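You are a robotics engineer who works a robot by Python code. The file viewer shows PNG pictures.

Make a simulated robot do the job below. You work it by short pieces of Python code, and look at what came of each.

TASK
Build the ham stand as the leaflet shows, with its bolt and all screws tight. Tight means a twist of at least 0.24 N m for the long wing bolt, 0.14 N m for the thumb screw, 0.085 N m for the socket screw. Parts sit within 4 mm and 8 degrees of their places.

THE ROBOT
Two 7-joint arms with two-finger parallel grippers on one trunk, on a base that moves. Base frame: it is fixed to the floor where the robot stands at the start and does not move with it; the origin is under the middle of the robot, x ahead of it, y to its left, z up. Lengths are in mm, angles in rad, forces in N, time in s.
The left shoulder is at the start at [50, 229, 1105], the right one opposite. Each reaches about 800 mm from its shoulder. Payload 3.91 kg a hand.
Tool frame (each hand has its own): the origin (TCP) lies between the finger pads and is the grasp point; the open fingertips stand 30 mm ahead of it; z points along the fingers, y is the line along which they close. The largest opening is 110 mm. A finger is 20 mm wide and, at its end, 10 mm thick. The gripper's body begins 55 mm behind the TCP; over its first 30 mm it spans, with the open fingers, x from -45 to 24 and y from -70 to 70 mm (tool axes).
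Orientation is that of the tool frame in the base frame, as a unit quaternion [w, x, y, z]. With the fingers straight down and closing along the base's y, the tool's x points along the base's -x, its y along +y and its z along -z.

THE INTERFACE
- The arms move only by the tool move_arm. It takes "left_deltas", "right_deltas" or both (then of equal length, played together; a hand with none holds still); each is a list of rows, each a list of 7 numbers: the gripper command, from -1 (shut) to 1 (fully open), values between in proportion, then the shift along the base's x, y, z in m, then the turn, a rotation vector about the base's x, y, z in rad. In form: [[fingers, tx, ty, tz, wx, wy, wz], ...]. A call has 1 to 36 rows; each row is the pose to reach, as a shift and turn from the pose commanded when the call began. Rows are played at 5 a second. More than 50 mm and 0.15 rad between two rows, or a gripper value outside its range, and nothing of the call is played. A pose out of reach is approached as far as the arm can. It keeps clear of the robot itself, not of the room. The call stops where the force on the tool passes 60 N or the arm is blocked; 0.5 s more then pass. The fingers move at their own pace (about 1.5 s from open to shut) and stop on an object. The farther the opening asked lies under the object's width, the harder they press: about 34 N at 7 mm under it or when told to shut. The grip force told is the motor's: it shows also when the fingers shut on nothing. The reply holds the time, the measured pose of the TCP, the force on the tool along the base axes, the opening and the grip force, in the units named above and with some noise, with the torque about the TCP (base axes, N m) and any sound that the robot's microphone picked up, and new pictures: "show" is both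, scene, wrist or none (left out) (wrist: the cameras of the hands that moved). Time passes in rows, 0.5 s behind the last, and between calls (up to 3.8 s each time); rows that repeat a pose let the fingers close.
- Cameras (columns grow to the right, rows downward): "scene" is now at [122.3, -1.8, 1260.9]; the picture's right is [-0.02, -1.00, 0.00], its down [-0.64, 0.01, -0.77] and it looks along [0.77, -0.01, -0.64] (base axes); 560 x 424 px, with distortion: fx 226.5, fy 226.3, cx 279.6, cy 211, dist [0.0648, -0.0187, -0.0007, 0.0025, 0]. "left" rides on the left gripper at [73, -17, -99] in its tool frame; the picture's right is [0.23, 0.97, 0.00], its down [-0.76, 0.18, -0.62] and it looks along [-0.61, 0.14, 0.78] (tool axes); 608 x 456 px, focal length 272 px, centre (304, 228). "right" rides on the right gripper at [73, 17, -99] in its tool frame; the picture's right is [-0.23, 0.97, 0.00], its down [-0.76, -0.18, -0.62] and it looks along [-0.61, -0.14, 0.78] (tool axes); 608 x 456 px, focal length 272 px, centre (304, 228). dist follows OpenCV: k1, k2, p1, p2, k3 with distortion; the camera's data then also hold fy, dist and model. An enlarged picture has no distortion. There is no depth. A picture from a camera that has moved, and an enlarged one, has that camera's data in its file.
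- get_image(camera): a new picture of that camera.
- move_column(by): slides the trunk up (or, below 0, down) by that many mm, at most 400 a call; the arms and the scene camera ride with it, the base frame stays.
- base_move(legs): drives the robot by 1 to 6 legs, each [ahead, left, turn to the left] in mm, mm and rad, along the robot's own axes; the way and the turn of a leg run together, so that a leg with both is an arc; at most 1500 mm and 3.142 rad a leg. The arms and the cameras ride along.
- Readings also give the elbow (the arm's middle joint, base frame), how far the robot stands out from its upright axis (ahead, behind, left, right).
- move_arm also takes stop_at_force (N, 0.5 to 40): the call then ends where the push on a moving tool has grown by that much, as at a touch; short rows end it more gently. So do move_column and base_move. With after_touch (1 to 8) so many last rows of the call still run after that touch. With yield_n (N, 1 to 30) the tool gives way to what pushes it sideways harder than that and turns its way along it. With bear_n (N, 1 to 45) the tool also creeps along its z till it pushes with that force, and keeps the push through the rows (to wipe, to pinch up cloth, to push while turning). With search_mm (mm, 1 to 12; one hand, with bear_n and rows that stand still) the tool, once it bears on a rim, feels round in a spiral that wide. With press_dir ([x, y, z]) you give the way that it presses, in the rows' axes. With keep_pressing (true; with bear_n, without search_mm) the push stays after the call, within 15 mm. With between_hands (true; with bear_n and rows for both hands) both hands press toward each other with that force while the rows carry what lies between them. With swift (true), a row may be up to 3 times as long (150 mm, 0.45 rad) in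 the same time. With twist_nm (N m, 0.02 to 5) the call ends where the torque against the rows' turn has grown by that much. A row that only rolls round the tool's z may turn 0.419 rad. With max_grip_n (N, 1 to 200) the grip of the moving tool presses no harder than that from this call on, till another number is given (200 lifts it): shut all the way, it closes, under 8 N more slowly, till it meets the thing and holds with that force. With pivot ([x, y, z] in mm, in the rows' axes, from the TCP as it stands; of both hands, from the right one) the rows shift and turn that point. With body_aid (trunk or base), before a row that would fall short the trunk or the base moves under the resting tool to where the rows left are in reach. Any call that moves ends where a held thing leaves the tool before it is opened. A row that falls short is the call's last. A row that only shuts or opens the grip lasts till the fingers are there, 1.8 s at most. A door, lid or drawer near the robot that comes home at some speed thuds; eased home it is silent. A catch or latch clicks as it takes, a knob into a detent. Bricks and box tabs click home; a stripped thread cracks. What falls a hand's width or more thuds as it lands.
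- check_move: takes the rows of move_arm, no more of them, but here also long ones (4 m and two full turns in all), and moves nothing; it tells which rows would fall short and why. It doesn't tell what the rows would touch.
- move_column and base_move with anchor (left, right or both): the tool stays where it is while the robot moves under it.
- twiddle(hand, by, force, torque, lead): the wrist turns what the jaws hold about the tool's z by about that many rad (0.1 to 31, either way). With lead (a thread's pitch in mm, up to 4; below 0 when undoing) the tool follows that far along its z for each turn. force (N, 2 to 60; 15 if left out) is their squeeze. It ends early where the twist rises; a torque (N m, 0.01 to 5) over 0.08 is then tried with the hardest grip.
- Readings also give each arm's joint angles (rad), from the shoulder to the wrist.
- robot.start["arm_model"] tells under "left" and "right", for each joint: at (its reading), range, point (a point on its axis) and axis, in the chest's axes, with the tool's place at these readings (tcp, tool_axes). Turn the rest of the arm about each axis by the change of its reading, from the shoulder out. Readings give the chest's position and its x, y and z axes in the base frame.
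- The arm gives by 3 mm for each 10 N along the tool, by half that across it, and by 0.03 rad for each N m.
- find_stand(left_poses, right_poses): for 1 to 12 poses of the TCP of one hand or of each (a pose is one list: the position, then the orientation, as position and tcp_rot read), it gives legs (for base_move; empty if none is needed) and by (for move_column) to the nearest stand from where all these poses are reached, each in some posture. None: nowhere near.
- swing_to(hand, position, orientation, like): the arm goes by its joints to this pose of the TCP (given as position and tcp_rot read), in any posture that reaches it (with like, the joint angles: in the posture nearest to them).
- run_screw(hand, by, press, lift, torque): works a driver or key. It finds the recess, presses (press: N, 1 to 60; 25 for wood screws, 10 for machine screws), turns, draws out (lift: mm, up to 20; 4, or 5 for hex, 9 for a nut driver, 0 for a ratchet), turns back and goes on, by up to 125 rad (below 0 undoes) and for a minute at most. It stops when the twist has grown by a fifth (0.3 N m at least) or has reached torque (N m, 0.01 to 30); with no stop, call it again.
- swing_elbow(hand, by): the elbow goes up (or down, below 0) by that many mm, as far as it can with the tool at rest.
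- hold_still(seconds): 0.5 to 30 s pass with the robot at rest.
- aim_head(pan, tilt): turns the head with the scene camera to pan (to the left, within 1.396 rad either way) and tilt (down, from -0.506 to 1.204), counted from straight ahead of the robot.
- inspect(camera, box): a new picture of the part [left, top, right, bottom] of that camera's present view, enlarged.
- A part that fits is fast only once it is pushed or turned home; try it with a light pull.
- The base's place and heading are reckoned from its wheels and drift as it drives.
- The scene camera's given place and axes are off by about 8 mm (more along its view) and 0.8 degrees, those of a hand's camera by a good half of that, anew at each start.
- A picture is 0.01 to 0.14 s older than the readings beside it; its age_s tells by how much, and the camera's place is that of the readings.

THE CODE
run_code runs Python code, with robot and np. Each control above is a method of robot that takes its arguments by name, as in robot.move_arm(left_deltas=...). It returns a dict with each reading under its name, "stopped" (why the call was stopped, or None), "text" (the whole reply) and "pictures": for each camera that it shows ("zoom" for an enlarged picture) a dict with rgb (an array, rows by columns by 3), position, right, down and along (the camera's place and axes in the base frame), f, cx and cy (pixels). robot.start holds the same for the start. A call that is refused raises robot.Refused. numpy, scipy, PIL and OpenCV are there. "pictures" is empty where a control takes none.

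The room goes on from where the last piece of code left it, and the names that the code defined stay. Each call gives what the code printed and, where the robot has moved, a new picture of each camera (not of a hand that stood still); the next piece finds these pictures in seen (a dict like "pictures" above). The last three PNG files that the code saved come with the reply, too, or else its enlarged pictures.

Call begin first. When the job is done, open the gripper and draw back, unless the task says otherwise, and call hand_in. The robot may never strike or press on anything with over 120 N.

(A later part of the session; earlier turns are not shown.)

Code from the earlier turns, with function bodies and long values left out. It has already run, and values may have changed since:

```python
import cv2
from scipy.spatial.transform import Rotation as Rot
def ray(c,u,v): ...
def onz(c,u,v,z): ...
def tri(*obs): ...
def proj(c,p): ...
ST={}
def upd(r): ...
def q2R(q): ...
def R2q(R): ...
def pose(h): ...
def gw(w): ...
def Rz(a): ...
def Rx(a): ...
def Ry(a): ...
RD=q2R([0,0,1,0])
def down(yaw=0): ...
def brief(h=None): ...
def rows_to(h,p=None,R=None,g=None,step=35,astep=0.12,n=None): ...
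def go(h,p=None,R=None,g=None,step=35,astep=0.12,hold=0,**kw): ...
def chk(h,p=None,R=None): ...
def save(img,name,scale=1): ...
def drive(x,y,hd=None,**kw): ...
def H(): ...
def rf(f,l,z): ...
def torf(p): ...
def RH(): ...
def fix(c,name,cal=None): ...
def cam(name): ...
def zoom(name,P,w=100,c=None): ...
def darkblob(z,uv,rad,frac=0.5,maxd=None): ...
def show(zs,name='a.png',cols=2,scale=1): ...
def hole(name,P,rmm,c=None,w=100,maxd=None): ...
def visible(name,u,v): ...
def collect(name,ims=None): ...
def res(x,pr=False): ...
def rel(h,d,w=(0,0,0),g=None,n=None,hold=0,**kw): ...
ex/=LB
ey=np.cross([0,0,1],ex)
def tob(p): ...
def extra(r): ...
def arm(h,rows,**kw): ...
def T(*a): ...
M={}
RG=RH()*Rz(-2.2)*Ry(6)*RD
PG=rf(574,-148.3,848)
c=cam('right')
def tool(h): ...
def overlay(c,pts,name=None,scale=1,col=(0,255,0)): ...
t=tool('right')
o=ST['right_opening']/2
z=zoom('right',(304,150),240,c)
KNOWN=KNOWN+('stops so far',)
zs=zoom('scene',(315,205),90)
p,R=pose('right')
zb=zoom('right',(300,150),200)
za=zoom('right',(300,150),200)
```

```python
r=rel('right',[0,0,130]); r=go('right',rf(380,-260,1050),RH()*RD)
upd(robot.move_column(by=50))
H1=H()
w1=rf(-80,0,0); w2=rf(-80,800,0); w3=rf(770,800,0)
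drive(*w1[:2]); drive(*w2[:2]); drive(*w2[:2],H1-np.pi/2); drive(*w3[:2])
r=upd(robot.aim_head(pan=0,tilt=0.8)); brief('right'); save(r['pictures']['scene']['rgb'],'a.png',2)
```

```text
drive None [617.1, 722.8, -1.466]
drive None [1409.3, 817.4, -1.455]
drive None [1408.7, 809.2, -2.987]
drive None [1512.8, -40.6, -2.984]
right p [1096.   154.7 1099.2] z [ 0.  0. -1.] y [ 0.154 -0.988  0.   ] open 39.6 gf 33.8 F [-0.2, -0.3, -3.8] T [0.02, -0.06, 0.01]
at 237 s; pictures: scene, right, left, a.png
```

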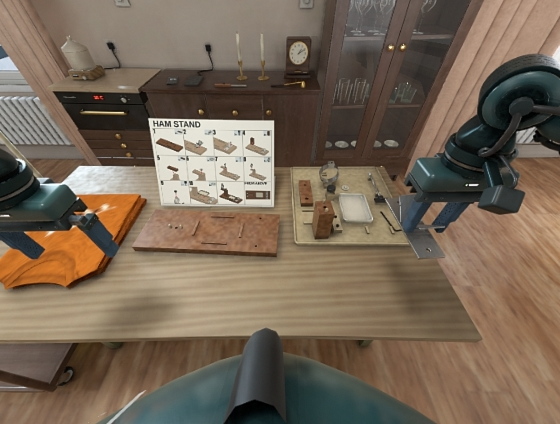

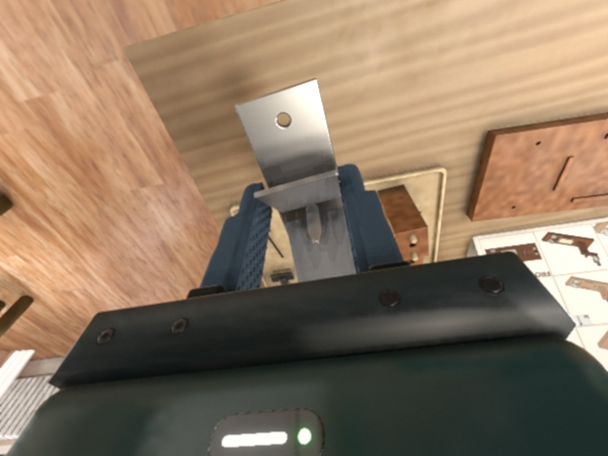

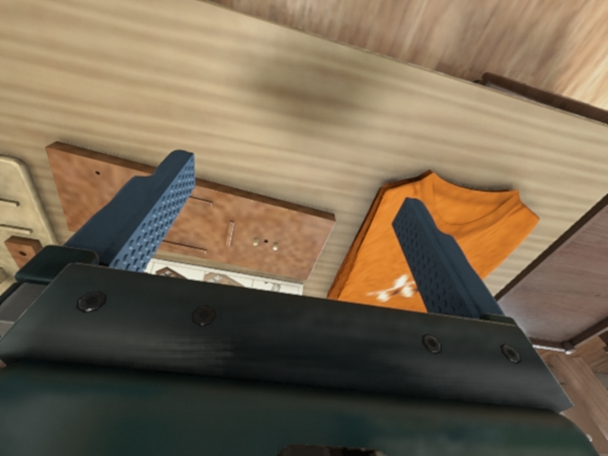

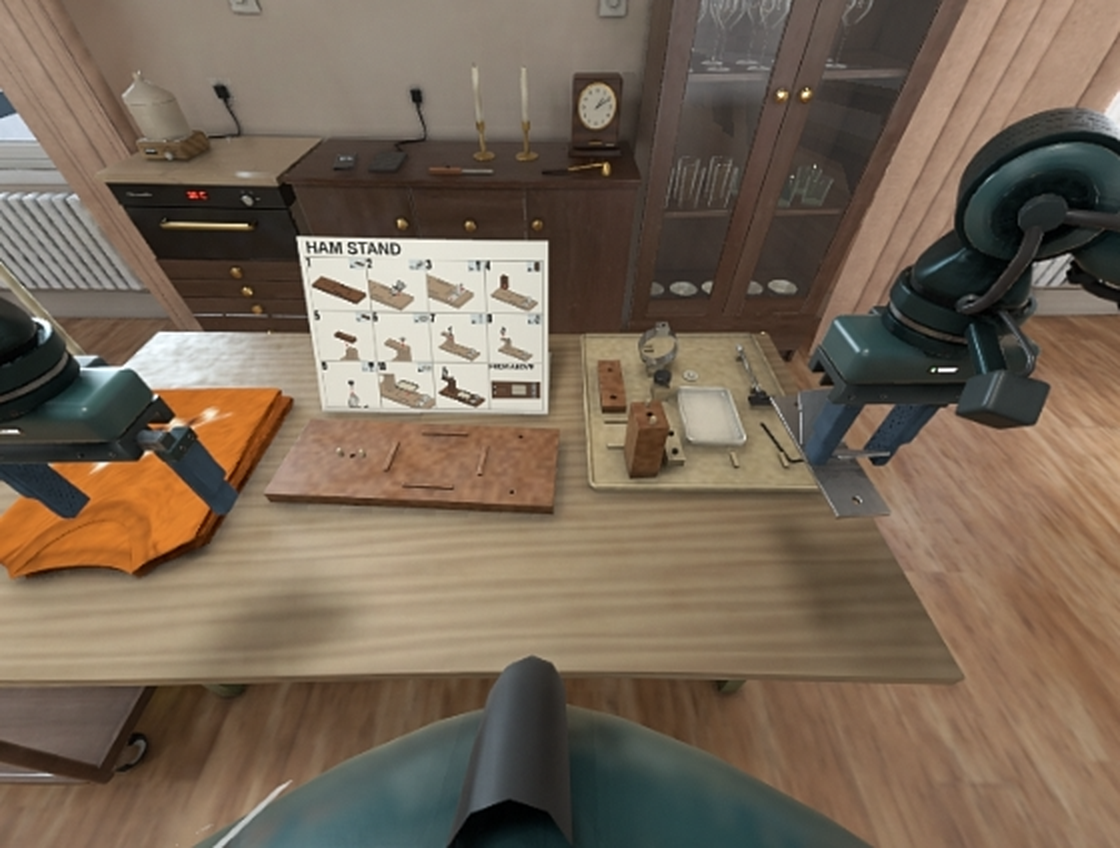

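```python
ZT=779; ZB=806.5
c=fix(seen['scene'],'scene')
e=[torf(onz(c,u/2,v/2,ZT)) for u,v in[(0,681),(960,678)]]; print(e)
P1=onz(c,513/2,492/2,ZB);P2=onz(c,520/2,437/2,ZB);PB=onz(c,353/2,455/2,ZB); print(torf(P1),torf(P2),torf(PB))
fe=(e[0][0]+e[1][0])/2
r=upd(robot.base_move(legs=[[float(fe-205),0,0]])); print(extra(r),ST['robot x, y, heading'])
upd(robot.move_column(by=-50))
def reloc(name='scene',maxd=15,ks=('B','1','2')):
    global PB,P1,P2,ex,ey
    c=cam(name); ims=[]; o={}
    for k,P,rm in(('B',PB,4.3),('1',P1,3),('2',P2,3)):
        if k not in ks: continue
        z,e,im=hole(name,P,rm,c,w=80 if name=='scene' else 100,maxd=maxd); o[k]=onz(z,*e[0],ZB); ims.append(cv2.getRectSubPix(im,(160,160),e[0]))
        print(k,o[k],o[k]-P)
    return o,ims
o,ims=reloc(maxd=18); show(ims,cols=3)
```

```text
[array([291.721, 641.049, 779.   ]), array([ 288.827, -473.88 ,  779.   ])]
[530.862  61.242 806.5  ] [645.789  56.759 806.5  ] [607.392 328.871 806.5  ]
[] [1431.8, -53.6, -2.982]
B [ 965.305 -461.27   806.5  ] [ 0.757 -0.749  0.   ]
1 [ 997.782 -186.428  806.5  ] [-0.346 -2.231  0.   ]
2 [ 881.912 -197.361  806.5  ] [-2.01   0.446  0.   ]
at 239 s; pictures: scene, right, left, a.png
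```

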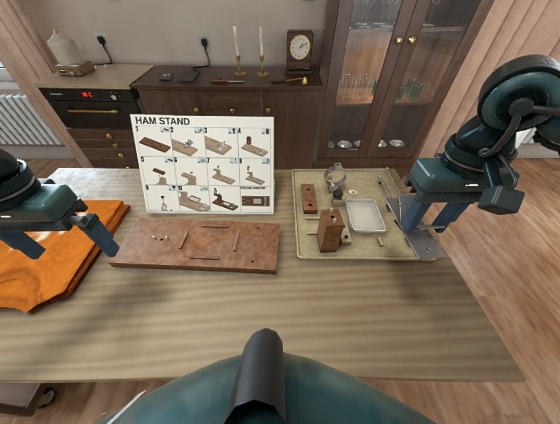

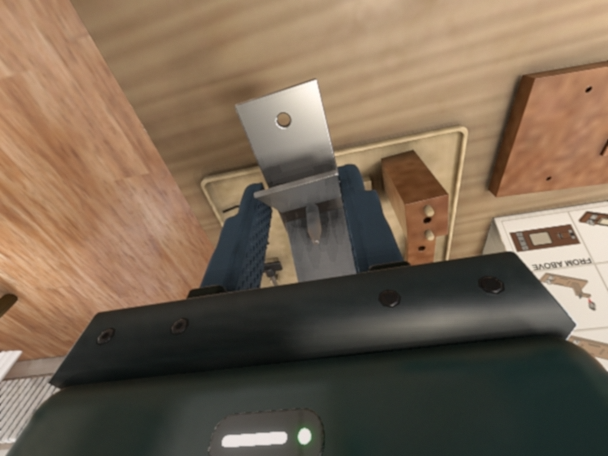

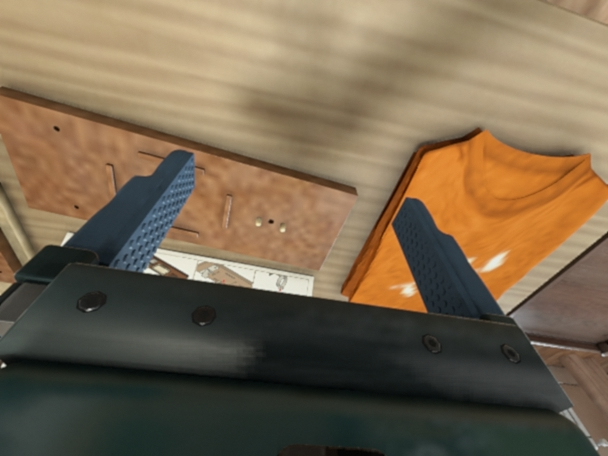

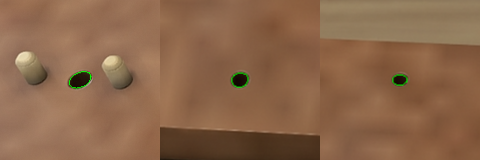

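```python
def setboard(o):
    global PB,P1,P2,ex,ey,BY
    src={'B':[0,0],'1':[270.6,-58.0],'2':[270.5,58.0]}
    A=np.array([src[k] for k in o]);B=np.array([o[k][:2] for k in o]);a=A-A.mean(0);b=B-B.mean(0)
    th=np.arctan2((a[:,0]*b[:,1]-a[:,1]*b[:,0]).sum(),(a*b).sum())
    ex=np.array([np.cos(th),np.sin(th),0]);ey=np.array([-np.sin(th),np.cos(th),0])
    PB=np.r_[B.mean(0),ZB]-A.mean(0)[0]*ex-A.mean(0)[1]*ey; P1=PB+270.6*ex-58*ey; P2=PB+270.5*ex+58*ey
    BY=np.degrees(th)+90
    print('board yaw vs robot',(BY-np.degrees(H())+180)%360-180)
def bp(x,y,z): return PB+x*ex+y*ey+np.array([0,0,z])
def RB(): return Rz(BY)
setboard(o)
zt=np.array([-0.007,0.107,-0.994]);yt=np.array([0.997,0.072,0.001]);zt/=np.linalg.norm(zt);yt-=zt*(yt@zt);yt/=np.linalg.norm(yt)
Rg=Rot.from_matrix(np.array([np.cross(yt,zt),yt,zt]).T); pg=np.array([539.3,54,845.3])
MT={k:Rg.inv().apply(v-pg) for k,v in M.items() if k not in('ringhole','armhole')}
for k,v in MT.items(): print(k,v)
R=RB()*RD
p=P1+[0,0,44]-R.apply(MT['hole'])
r=go('right',p+[0,0,120],R); r=go('right',p,R,hold=2)
pl=bp(130,30,140); Rl=RB()*Rz(-20)*Rx(-45)*RD
chk('left',pl,Rl)
r=go('left',pl,Rl,hold=2); brief()
```

```text
board yaw vs robot -3.752097714729757
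hole [32.278  0.14  48.176]
cR [ 46.142 -21.211  48.17 ]
cL [45.306 21.718 50.021]
w1R [ 13.828 -19.205   7.899]
w1L [13.223 19.82   9.412]
w2R [-64.473 -19.283   7.242]
w2L [-66.753  19.899  10.013]
spike [-26.199   0.143  13.355]
left hand would fall short: row 7, 8 (row 7: joint 7 at its end (1 is at the shoulder); short by 8.0 mm and 0.035 rad; another posture of the arm reaches the last pose; with body_aid the robot looks for a place from which the rows are in reach)
  >> ['left hand out of reach, approached as far as the arm can: row 7 (row 7: joint 7 at its end (1 is at the shoulder); short by 8.0 mm and 0.035 rad)']
left p [ 957.3 -352.7  959.3] z [ 0.139  0.602 -0.786] y [-0.133 -0.775 -0.617] open 109.8 gf 0.0 F [-0.2, 0.6, 0.8] T [0.0, 0.01, 0.02]
right p [ 965.5 -190.3  899.8] z [ 0.002  0.002 -1.   ] y [ 0.096 -0.995 -0.002] open 39.6 gf 33.9 F [0.8, 0.3, -3.5] T [0.01, -0.07, -0.03]
at 245 s; pictures: scene, right, left
```

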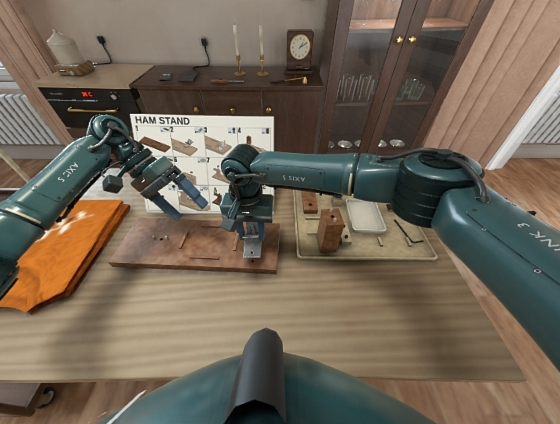

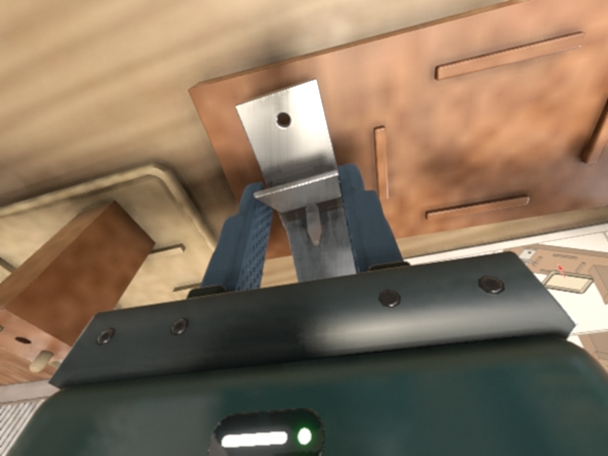

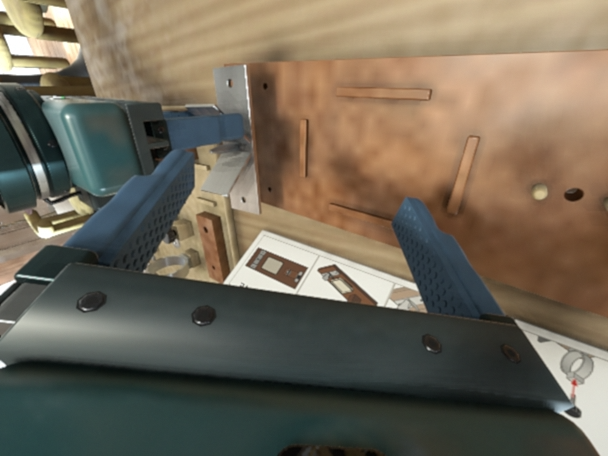

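```python
cl=cam('left')
zl1,e1,i1=hole('left',P1,3,cl); zl2,e2,i2=hole('left',P2,3,cl)
Q1=onz(zl1,*e1[0],ZB);Q2=onz(zl2,*e2[0],ZB); print(Q1-P1,Q2-P2,np.linalg.norm(Q1-Q2))
r=rel('right',[0,0,-30],n=3,hold=2,stop_at_force=5)
zl=zoom('left',bp(270,0,5),200); zr=zoom('right',tool('right')(MT['hole']),100); zs=zoom('scene',bp(270,-20,20),70)
show([i1,i2,zl,zr],'a.png'); save(zs['rgb'],'b.png',1.5); brief('right')
```

```text
[ 0.295 -0.922  0.   ] [ 0.246 -0.236  0.   ] 115.98564066884273
right p [ 965.6 -190.3  869.9] z [ 0.002  0.002 -1.   ] y [ 0.098 -0.995 -0.002] open 39.6 gf 34.0 F [-0.2, -0.2, -3.5] T [0.02, -0.07, -0.01]
at 247 s; pictures: scene, right, a.png, b.png
```

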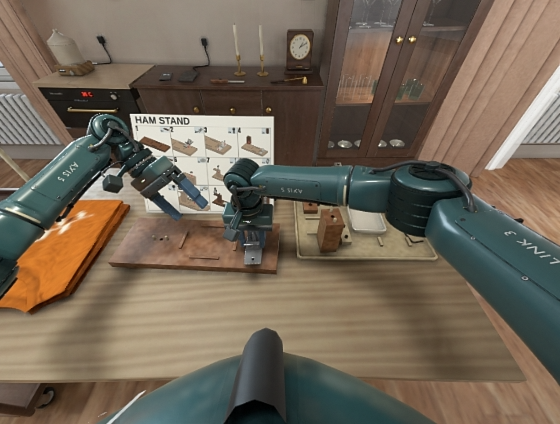

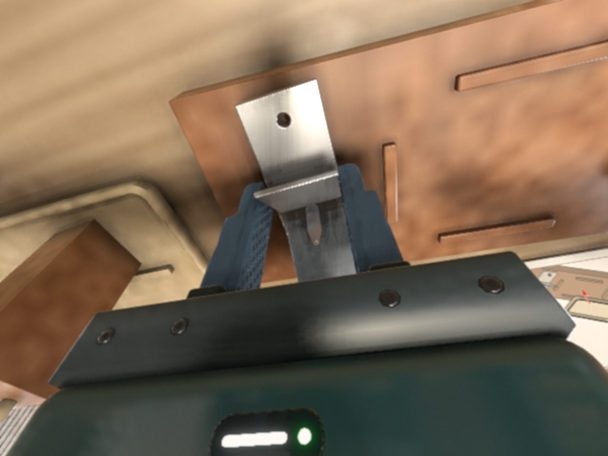

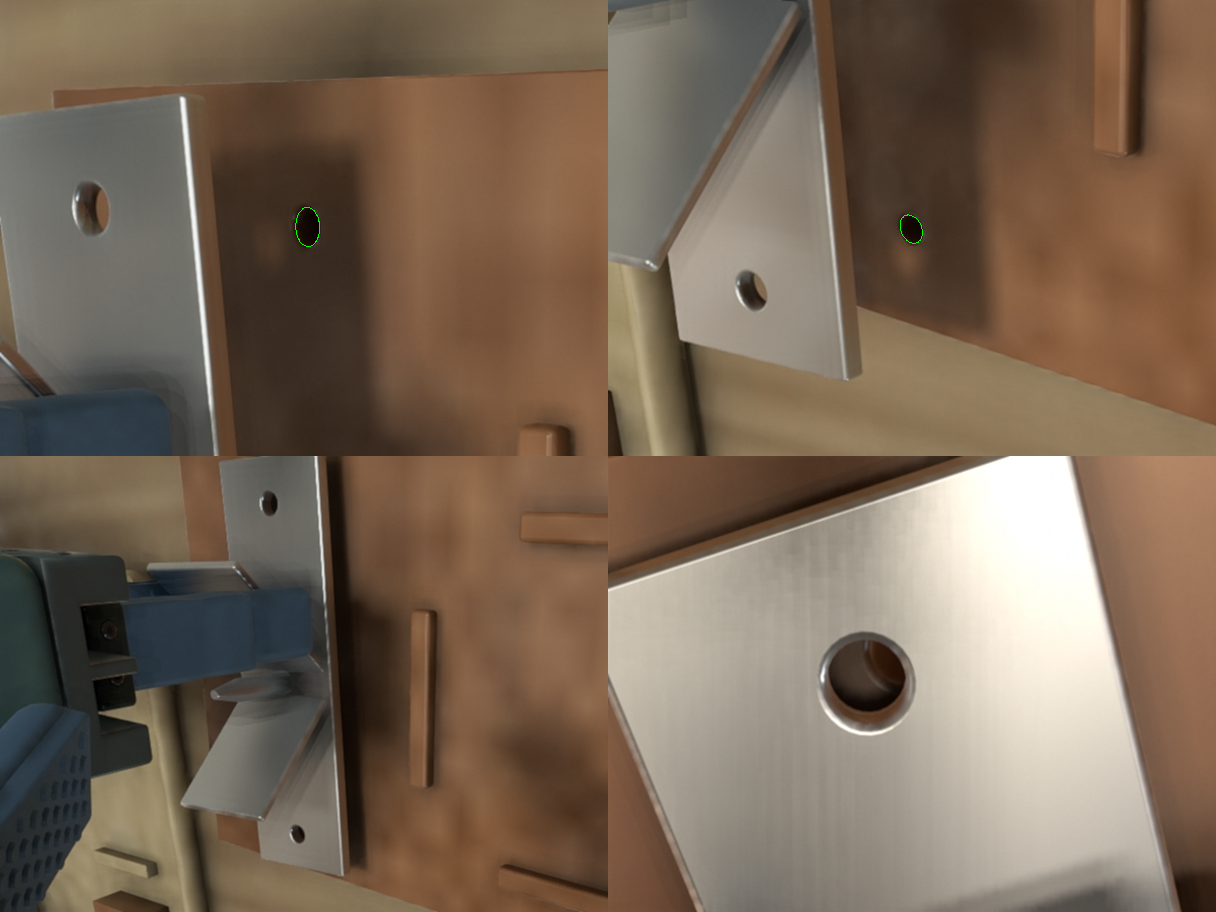

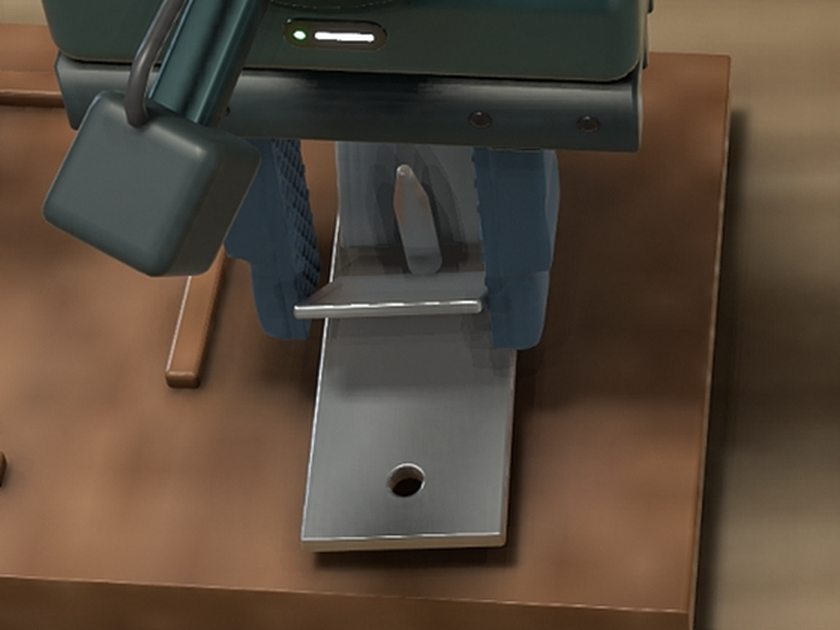

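```python
h1,e=T((zr,1,(258,227)),(zl,1,(268,47)),(zs,1.5,(406,480))); print(tob(h1),e)
print(tob(onz(zr,258,227,h1[2])),tob(onz(zl,268,47,h1[2])),tob(onz(zs,406/1.5,480/1.5,h1[2])))
for dz in(-1,0,1): 
    h2=onz(zl,297,378,h1[2]+dz); print(tob(h2),np.linalg.norm(h2-onz(zl,268,47,h1[2])))
print(tob(Q1),tob(Q2))
sp,e=T((zl,1,(213,238)),(zs,1.5,(403,170)),(cam('right'),1,(316,242))); print(tob(sp),e)
print('plate corners');
for uv in[(304,539),(505,535),(304,551),(504,546)]: print(tob(onz(zs,uv[0]/1.5,uv[1]/1.5,h1[2])))
print('hole dia',np.linalg.norm(onz(zr,210,227,h1[2])-onz(zr,307,227,h1[2])),np.linalg.norm(onz(zr,221,220,h1[2]-4)-onz(zr,295,220,h1[2]-4)))
```

```text
[273.246 -59.706  14.791] [0.964 0.752 0.225]
[273.627 -58.771  14.791] [272.828 -60.399  14.791] [273.123 -59.916  14.791]
[269.366  57.6    13.791] 118.05397334847663
[268.354  57.077  14.791] 117.5612807664404
[267.342  56.555  15.791] 117.08613796939498
[269.654 -58.207   0.   ] [270.242  57.777   0.   ]
[267.592  -3.008  51.441] [0.527 0.242 0.766]
plate corners
[253.364 -75.748  14.791]
[296.238 -72.259  14.791]
[253.849 -78.643  14.791]
[296.333 -74.94   14.791]
hole dia 8.527794168749363 6.662962725660053
at 247 s; pictures: none, as the robot has not moved
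```

```python
def turn_about(h,C,ang,shift=(0,0,0),**kw):
    p,R=pose(h); Rr=Rz(ang); d=C+Rr.apply(p-C)-p+np.array(shift,float)
    return rel(h,d,Rr.as_rotvec(),**kw)
turn_about('right',bp(270.8,-1.3,14),-2.35,-0.3*ex+1.3*ey,n=2,hold=1)
r=rel('right',[0,0,-16],n=16,stop_at_force=4); brief('right')
r=rel('right',[0,0,0],g=gw(42),hold=1); r=rel('right',[0,0,0],g=gw(58),hold=2); brief('right')
zl=zoom('left',bp(270,0,5),200); zr=zoom('right',P1,100); show([zl,zr])
```

```text
>> ["stopped in row 12 (right hand): the force on the tool changed by as much as was asked; the commanded pose now lies on the row's line, as far along as the tool got"]
STOP: stopped in row 12 (right hand): the force on the tool changed by as much as was asked; the commanded pose now lies on the row's line, as far along as the tool got
right p [ 963.9 -191.2  861. ] z [ 0.    -0.006 -1.   ] y [ 0.052 -0.999  0.006] open 39.6 gf 34.4 F [0.2, -0.7, -2.1] T [0.02, -0.13, -0.01]
STOPPED stopped in row 12 (right hand): the force on the tool changed by as much as was asked; the commanded pose now lies on the row's line, as far along as the tool got
right p [ 963.6 -191.1  861.2] z [ 0.004 -0.006 -1.   ] y [ 0.05  -0.999  0.006] open 58.1 gf 0.0 F [0.0, 0.3, -0.1] T [0.0, 0.01, 0.01]
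at 253 s; pictures: scene, right, a.png
```

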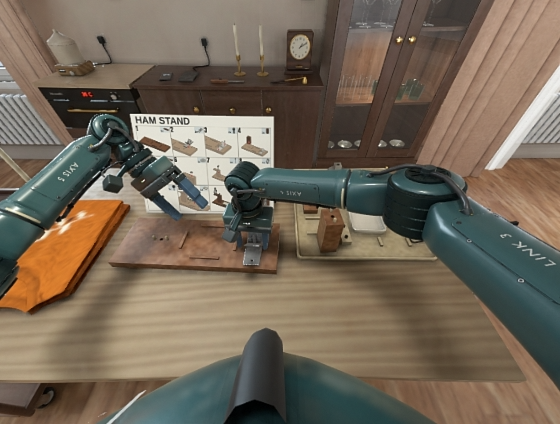

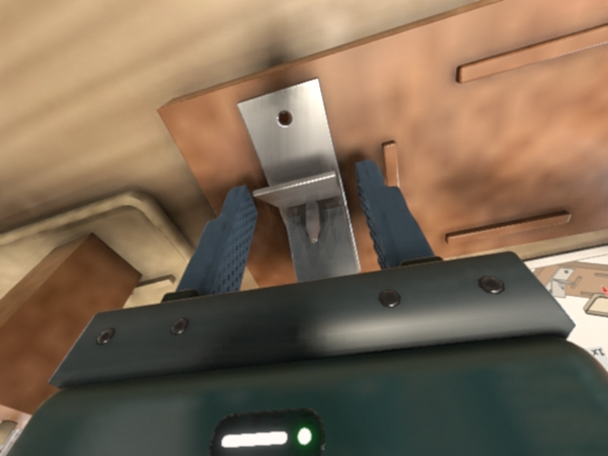

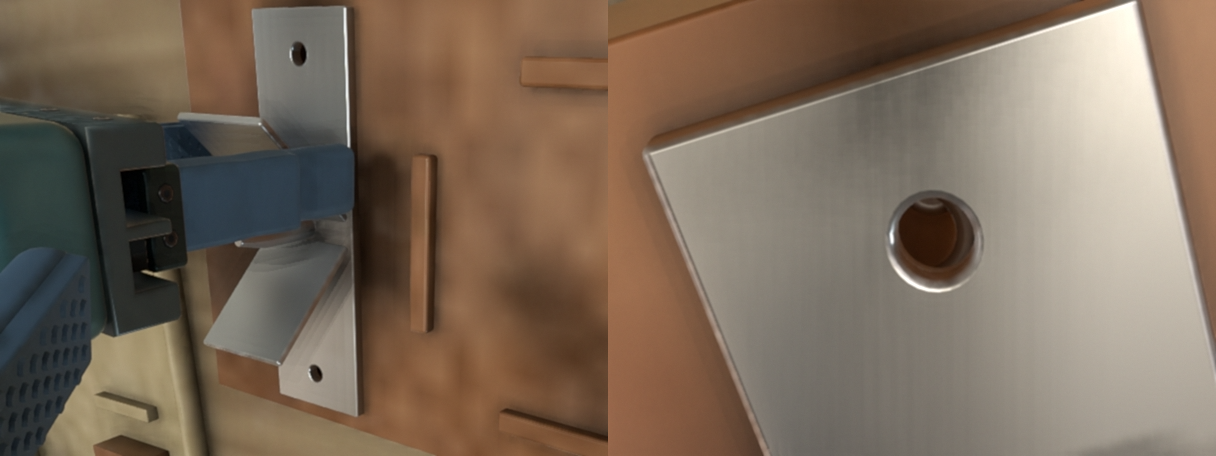

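```python
def camoff(h):
    c=cam(h); p,R=pose(h); return R.inv().apply(c['position']-p)
CO={h:camoff(h) for h in('left','right')}; print(CO)
def camover(h,P,dist,R,**kw):
    return go(h,np.array(P)+[0,0,dist]-R.apply(CO[h]),R,hold=2,**kw)
rel('right',[0,0,50])
Rv=RB()*Ry(8)*RD
zz=[]
for P in(P1,P2):
    camover('right',P,195,Rv); print(pose('right')[0]); z=zoom('right',P+[0,0,4],60); zz.append(z); print(tob(z['position']))
show(zz)
```

```text
{'left': array([ 75.717, -13.61 , -95.227]), 'right': array([  75.385,   19.427, -100.83 ])}
[ 937.  -173.3  890.8]
[273.524 -58.612 194.869]
  >> ['right hand out of reach, approached as far as the arm can: row 3 (row 3: joint 2 at its end (1 is at the shoulder); short by 28.0 mm and 0.0 rad)']
[ 875.1 -177.   892.1]
[274.23    3.101 196.172]
at 256 s; pictures: scene, right, a.png
```

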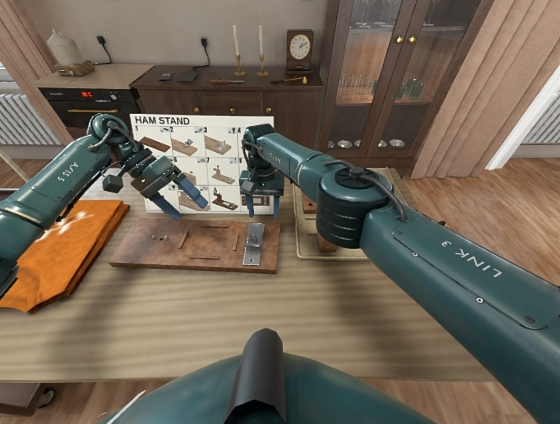

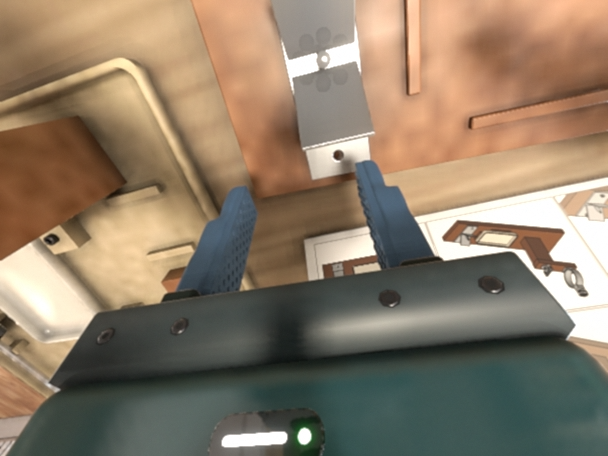

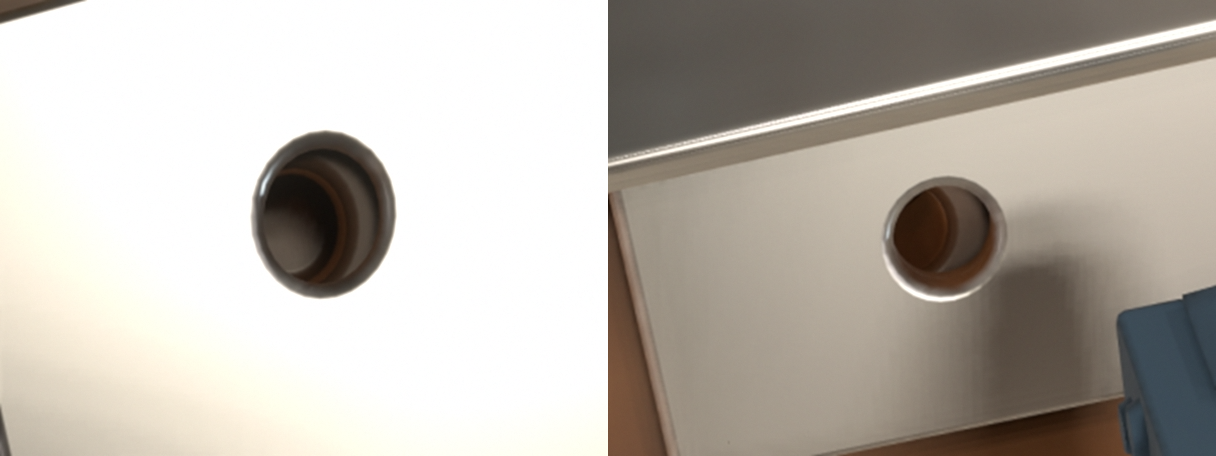

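```python
def projv(c,P):
    q=P-c['position']; z=q@c['along']; return c['cx']+c['f']*(q@c['right'])/z, c['cy']+c.get('fy',c['f'])*(q@c['down'])/z
def rect(c,C,half=10,px=400,gamma=1.0,circ=(),ax=None,grid=True):
    a,b=(ex,ey) if ax is None else ax
    s=np.linspace(-half,half,px); X,Y=np.meshgrid(s,-s)
    P=np.array(C)+X[...,None]*a+Y[...,None]*b
    u,v=projv(c,P); im=cv2.remap(c['rgb'],u.astype(np.float32),v.astype(np.float32),cv2.INTER_CUBIC)
    if gamma!=1: im=(255*(im/255.)**gamma).astype(np.uint8)
    k=(px-1)/(2*half); im=np.ascontiguousarray(im)
    if grid:
        st=1 if half<=12 else 5 if half<=60 else 10
        for t in np.arange(-(half//st)*st,half+.01,st):
            q=int(round((t+half)*k)); L=14 if abs(t)<1e-6 else 9 if abs(t/st)%5<1e-6 else 4
            for p0,p1 in(((q,0),(q,L)),((0,q),(L,q)),((q,px-1),(q,px-1-L)),((px-1,q),(px-1-L,q))): cv2.line(im,p0,p1,(255,0,0),1)
    for x,y,rr in circ: cv2.circle(im,(int(round((x+half)*k*16)),int(round((half-y)*k*16))),int(rr*k*16),(0,255,0),1,cv2.LINE_AA,4)
    return im
show([rect(zz[0],P1,8,400,0.6),rect(zz[0],P1+[0,0,4],8,400,0.6),rect(zr,P1,8,400,0.6),rect(zz[1],P2,8,400,0.6),rect(zz[1],P2+[0,0,4],8,400,0.6),rect(zr,P1+[0,0,4],8,400,0.6)],cols=3)
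```

```text
at 256 s; pictures: a.png
```

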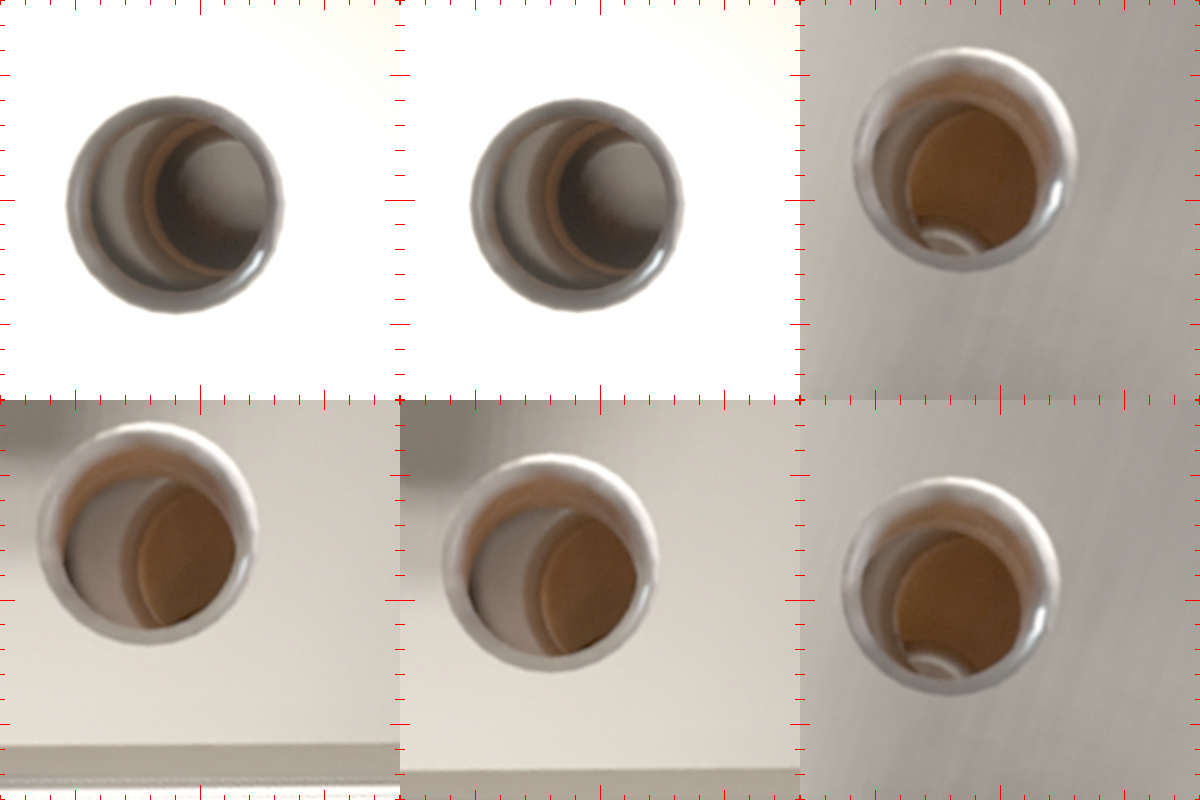

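```python
R=RB()*RD
go('right',bp(270.5,0,95),R,hold=1); go('right',bp(270.5,0,38),R,hold=1,step=20,stop_at_force=8)
r=rel('right',[0,0,-10],n=20,stop_at_force=3); brief('right')
zl=zoom('left',bp(270,0,5),200); zr=zoom('right',P1,100); show([zl,zr])
```

```text
>> ["stopped in row 19 (right hand): the force on the tool changed by as much as was asked; the commanded pose now lies on the row's line, as far along as the tool got"]
STOP: stopped in row 19 (right hand): the force on the tool changed by as much as was asked; the commanded pose now lies on the row's line, as far along as the tool got
right p [ 941.1 -191.1  838.5] z [ 0.006  0.002 -1.   ] y [ 0.092 -0.996 -0.002] open 57.8 gf 0.1 F [-0.1, -0.5, 0.8] T [0.0, 0.0, -0.01]
STOPPED stopped in row 19 (right hand): the force on the tool changed by as much as was asked; the commanded pose now lies on the row's line, as far along as the tool got
at 264 s; pictures: scene, right, a.png
```

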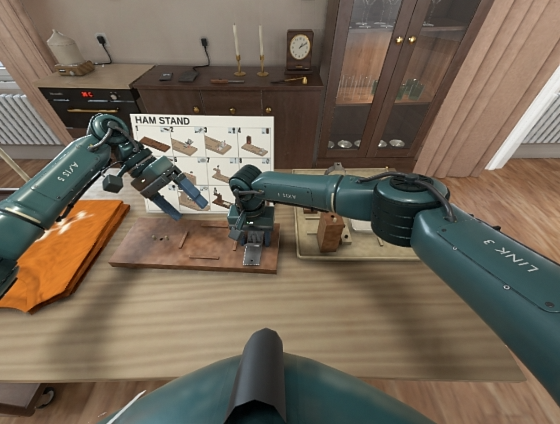

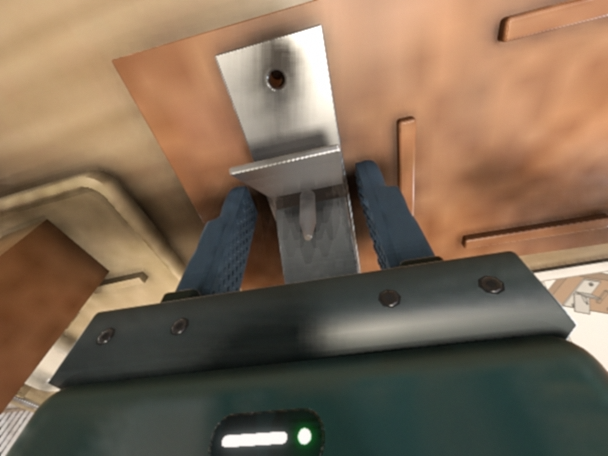

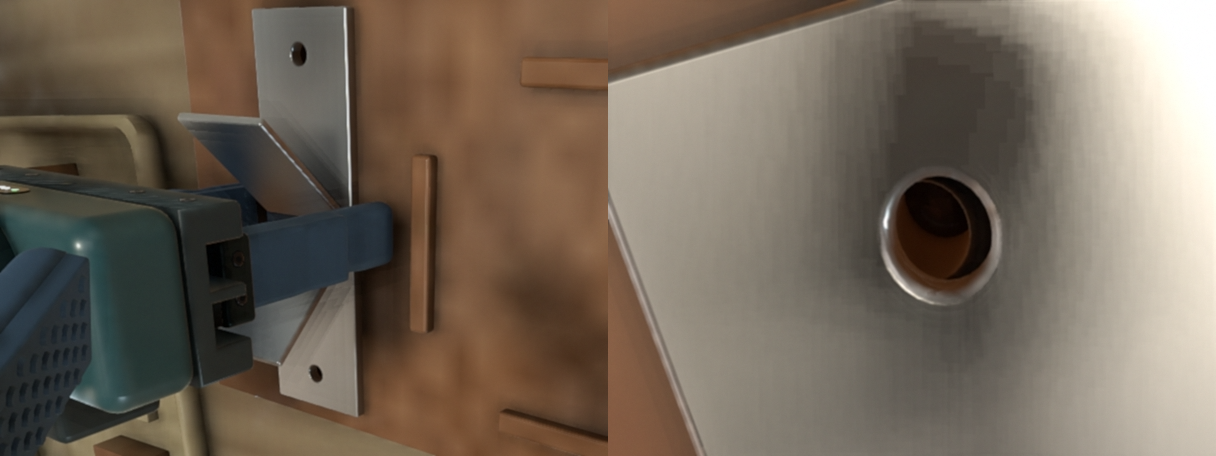

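```python
rel('right',[0,0,0.7],hold=1)
r=rel('right',[0,0,0],g=gw(48)); r=rel('right',[0,0,0],g=-1,hold=2,max_grip_n=20); brief('right')
def chkcradle():
    zr=zoom('right',P1,60); cl=cam('left'); a=zoom('left',P1,60,cl); b=zoom('left',P2,60,cl)
    show([rect(zr,P1,8,400,0.6),rect(a,Q1+[0,0,4],8,400,0.8),rect(b,Q2+[0,0,4],8,400,0.8),rect(zr,P1+[0,0,4],8,400,0.6)],cols=4,scale=0.8)
chkcradle()
```

```text
right p [ 941.3 -191.4  838.7] z [ 0.004  0.    -1.   ] y [ 0.094 -0.996  0.   ] open 43.7 gf 19.8 F [-0.3, -0.3, 0.0] T [-0.03, 0.04, 0.04]
at 267 s; pictures: scene, right, a.png
```

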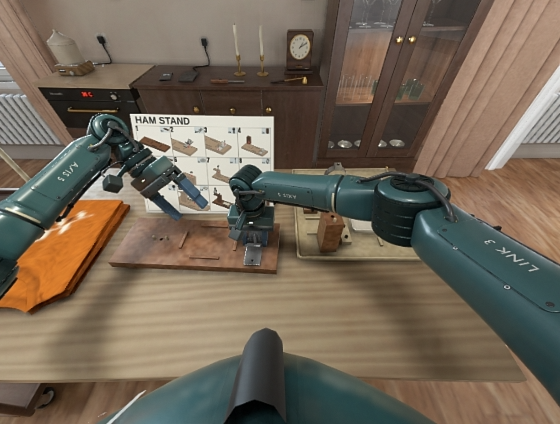

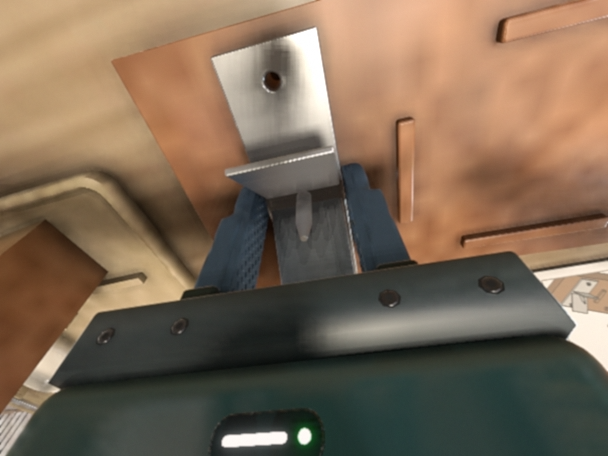

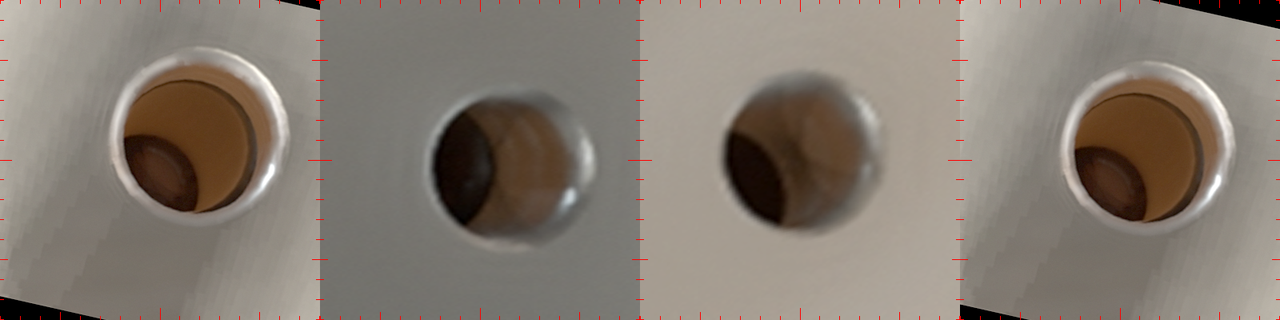

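```python
cl=cam('left'); z2=zoom('left',bp(270,0,5),200,cl)
show([rect(zl,Q1+[0,0,4],8,320,0.8),rect(zl,Q2+[0,0,4],8,320,0.8),rect(zl,bp(214,0,5),40,320),rect(z2,Q1+[0,0,4],8,320,0.8),rect(z2,Q2+[0,0,4],8,320,0.8),rect(z2,bp(214,0,5),40,320)],cols=3)
```

```text
at 267 s; pictures: a.png
```

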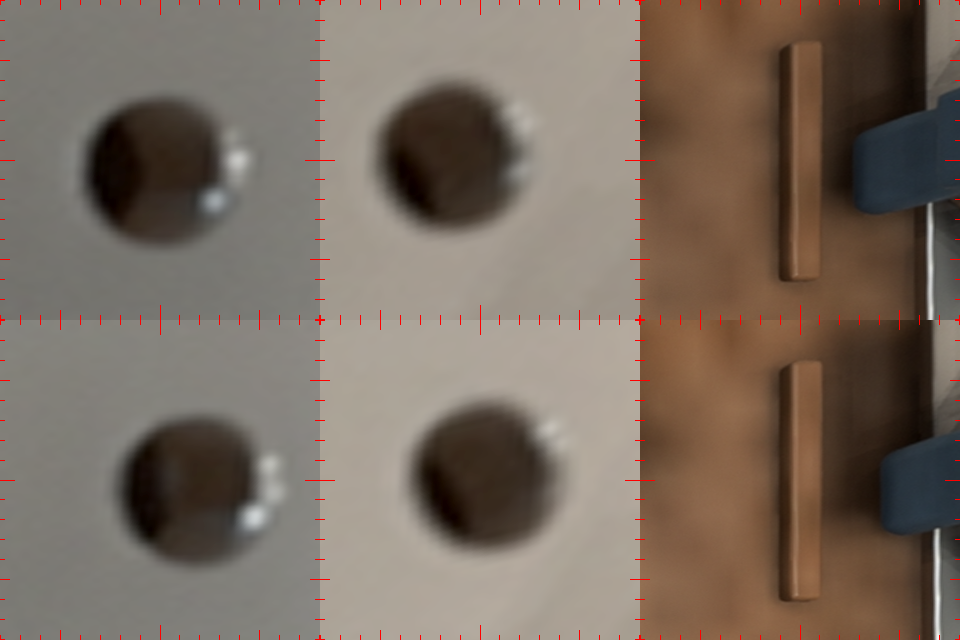

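```python
turn_about('right',P1,-0.55,n=3,hold=2); brief('right')
cl=cam('left'); z3=zoom('left',bp(270,0,5),200,cl); zr=zoom('right',P1,60)
show([rect(z3,Q1+[0,0,4],8,320,0.8),rect(z3,Q2+[0,0,4],8,320,0.8),rect(z3,bp(214,0,5),40,320),rect(zr,P1,8,320,0.6),rect(zr,P1+[0,0,4],8,320,0.6)],cols=3)
```

```text
right p [ 941.2 -190.7  838.7] z [ 0.004 -0.002 -1.   ] y [ 0.086 -0.996  0.002] open 43.7 gf 20.2 F [-0.4, -1.7, 0.6] T [0.01, -0.02, 0.0]
at 268 s; pictures: scene, a.png
```

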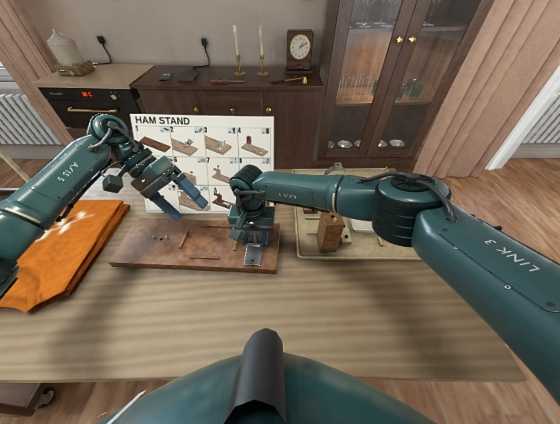

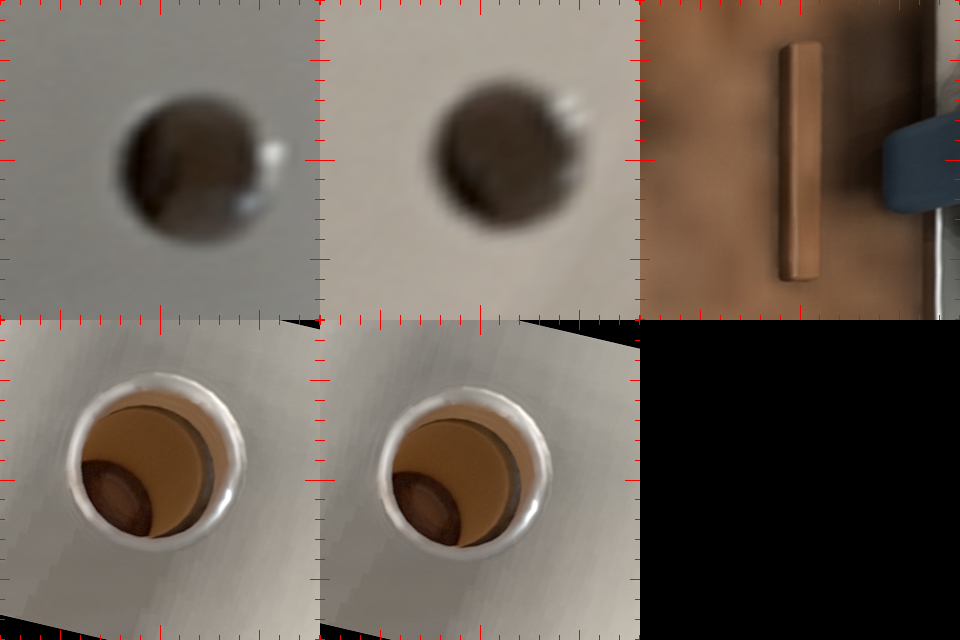

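```python
rel('right',[0,0,0],g=gw(58),hold=2,max_grip_n=200); rel('right',[0,0,60])
zz=[]
camover('right',P1,195,Rv); z=zoom('right',P1+[0,0,4],60); zz.append(z); print(tob(z['position']))
camover('right',bp(270,0,0),195,Rv); z=zoom('right',P2+[0,0,4],60); zz.append(z); print(tob(z['position']))
show([rect(zz[0],P1,8,320,0.6),rect(zz[0],P1+[0,0,4],8,320,0.6),rect(zz[1],P2,8,320,0.6),rect(zz[1],P2+[0,0,4],8,320,0.6)],cols=4)
```

```text
[272.145 -58.269 192.971]
[273.458   0.248 194.868]
at 272 s; pictures: scene, right, a.png
```

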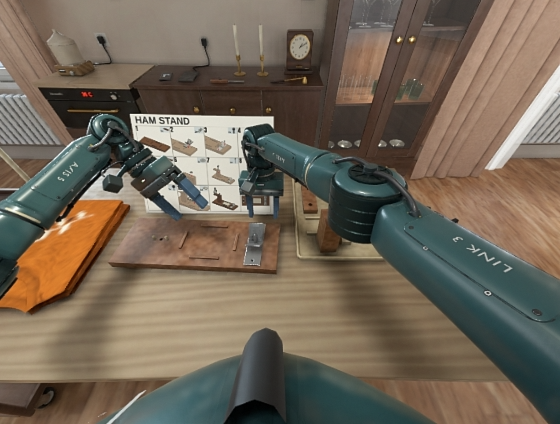

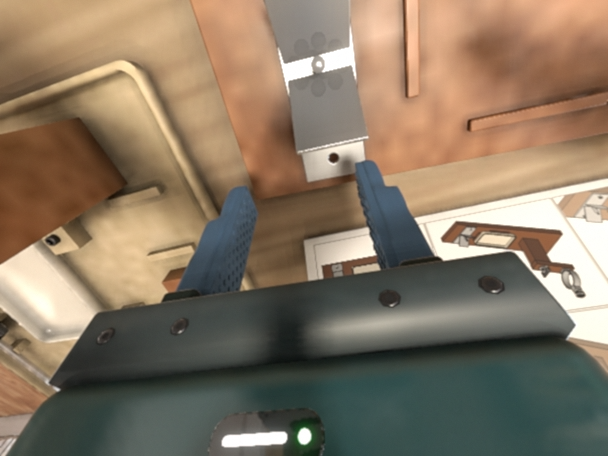

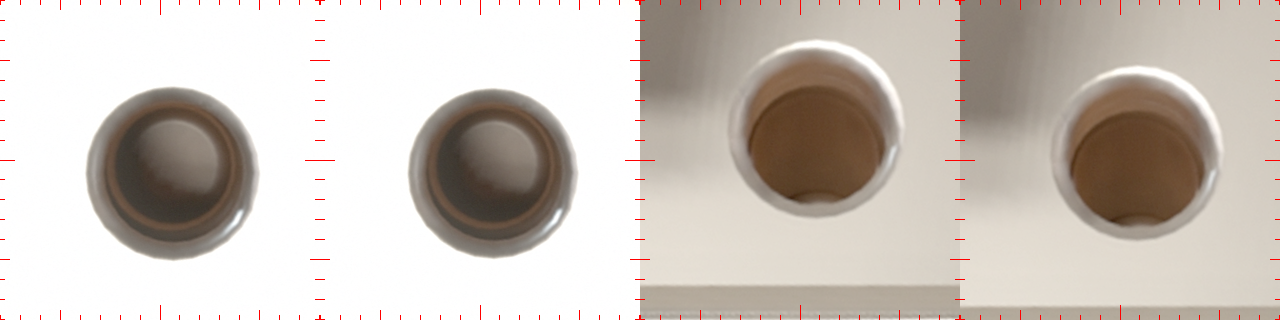

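```python
go('left',rf(380,330,1020),RH()*RD)
go('right',rf(470,-40,1020),RH()*RD)
go('right',rf(450,-250,1000),RH()*RD,hold=2)
cr=cam('right'); PS=rf(510,-195,803)
za=zoom('right',PS,200,cr); save(za['rgb'],'a.png',1.8)
zs=zoom('scene',rf(510,-170,840),80); save(zs['rgb'],'b.png',1.8)
```

```text
at 278 s; pictures: scene, right, left, a.png, b.png
```

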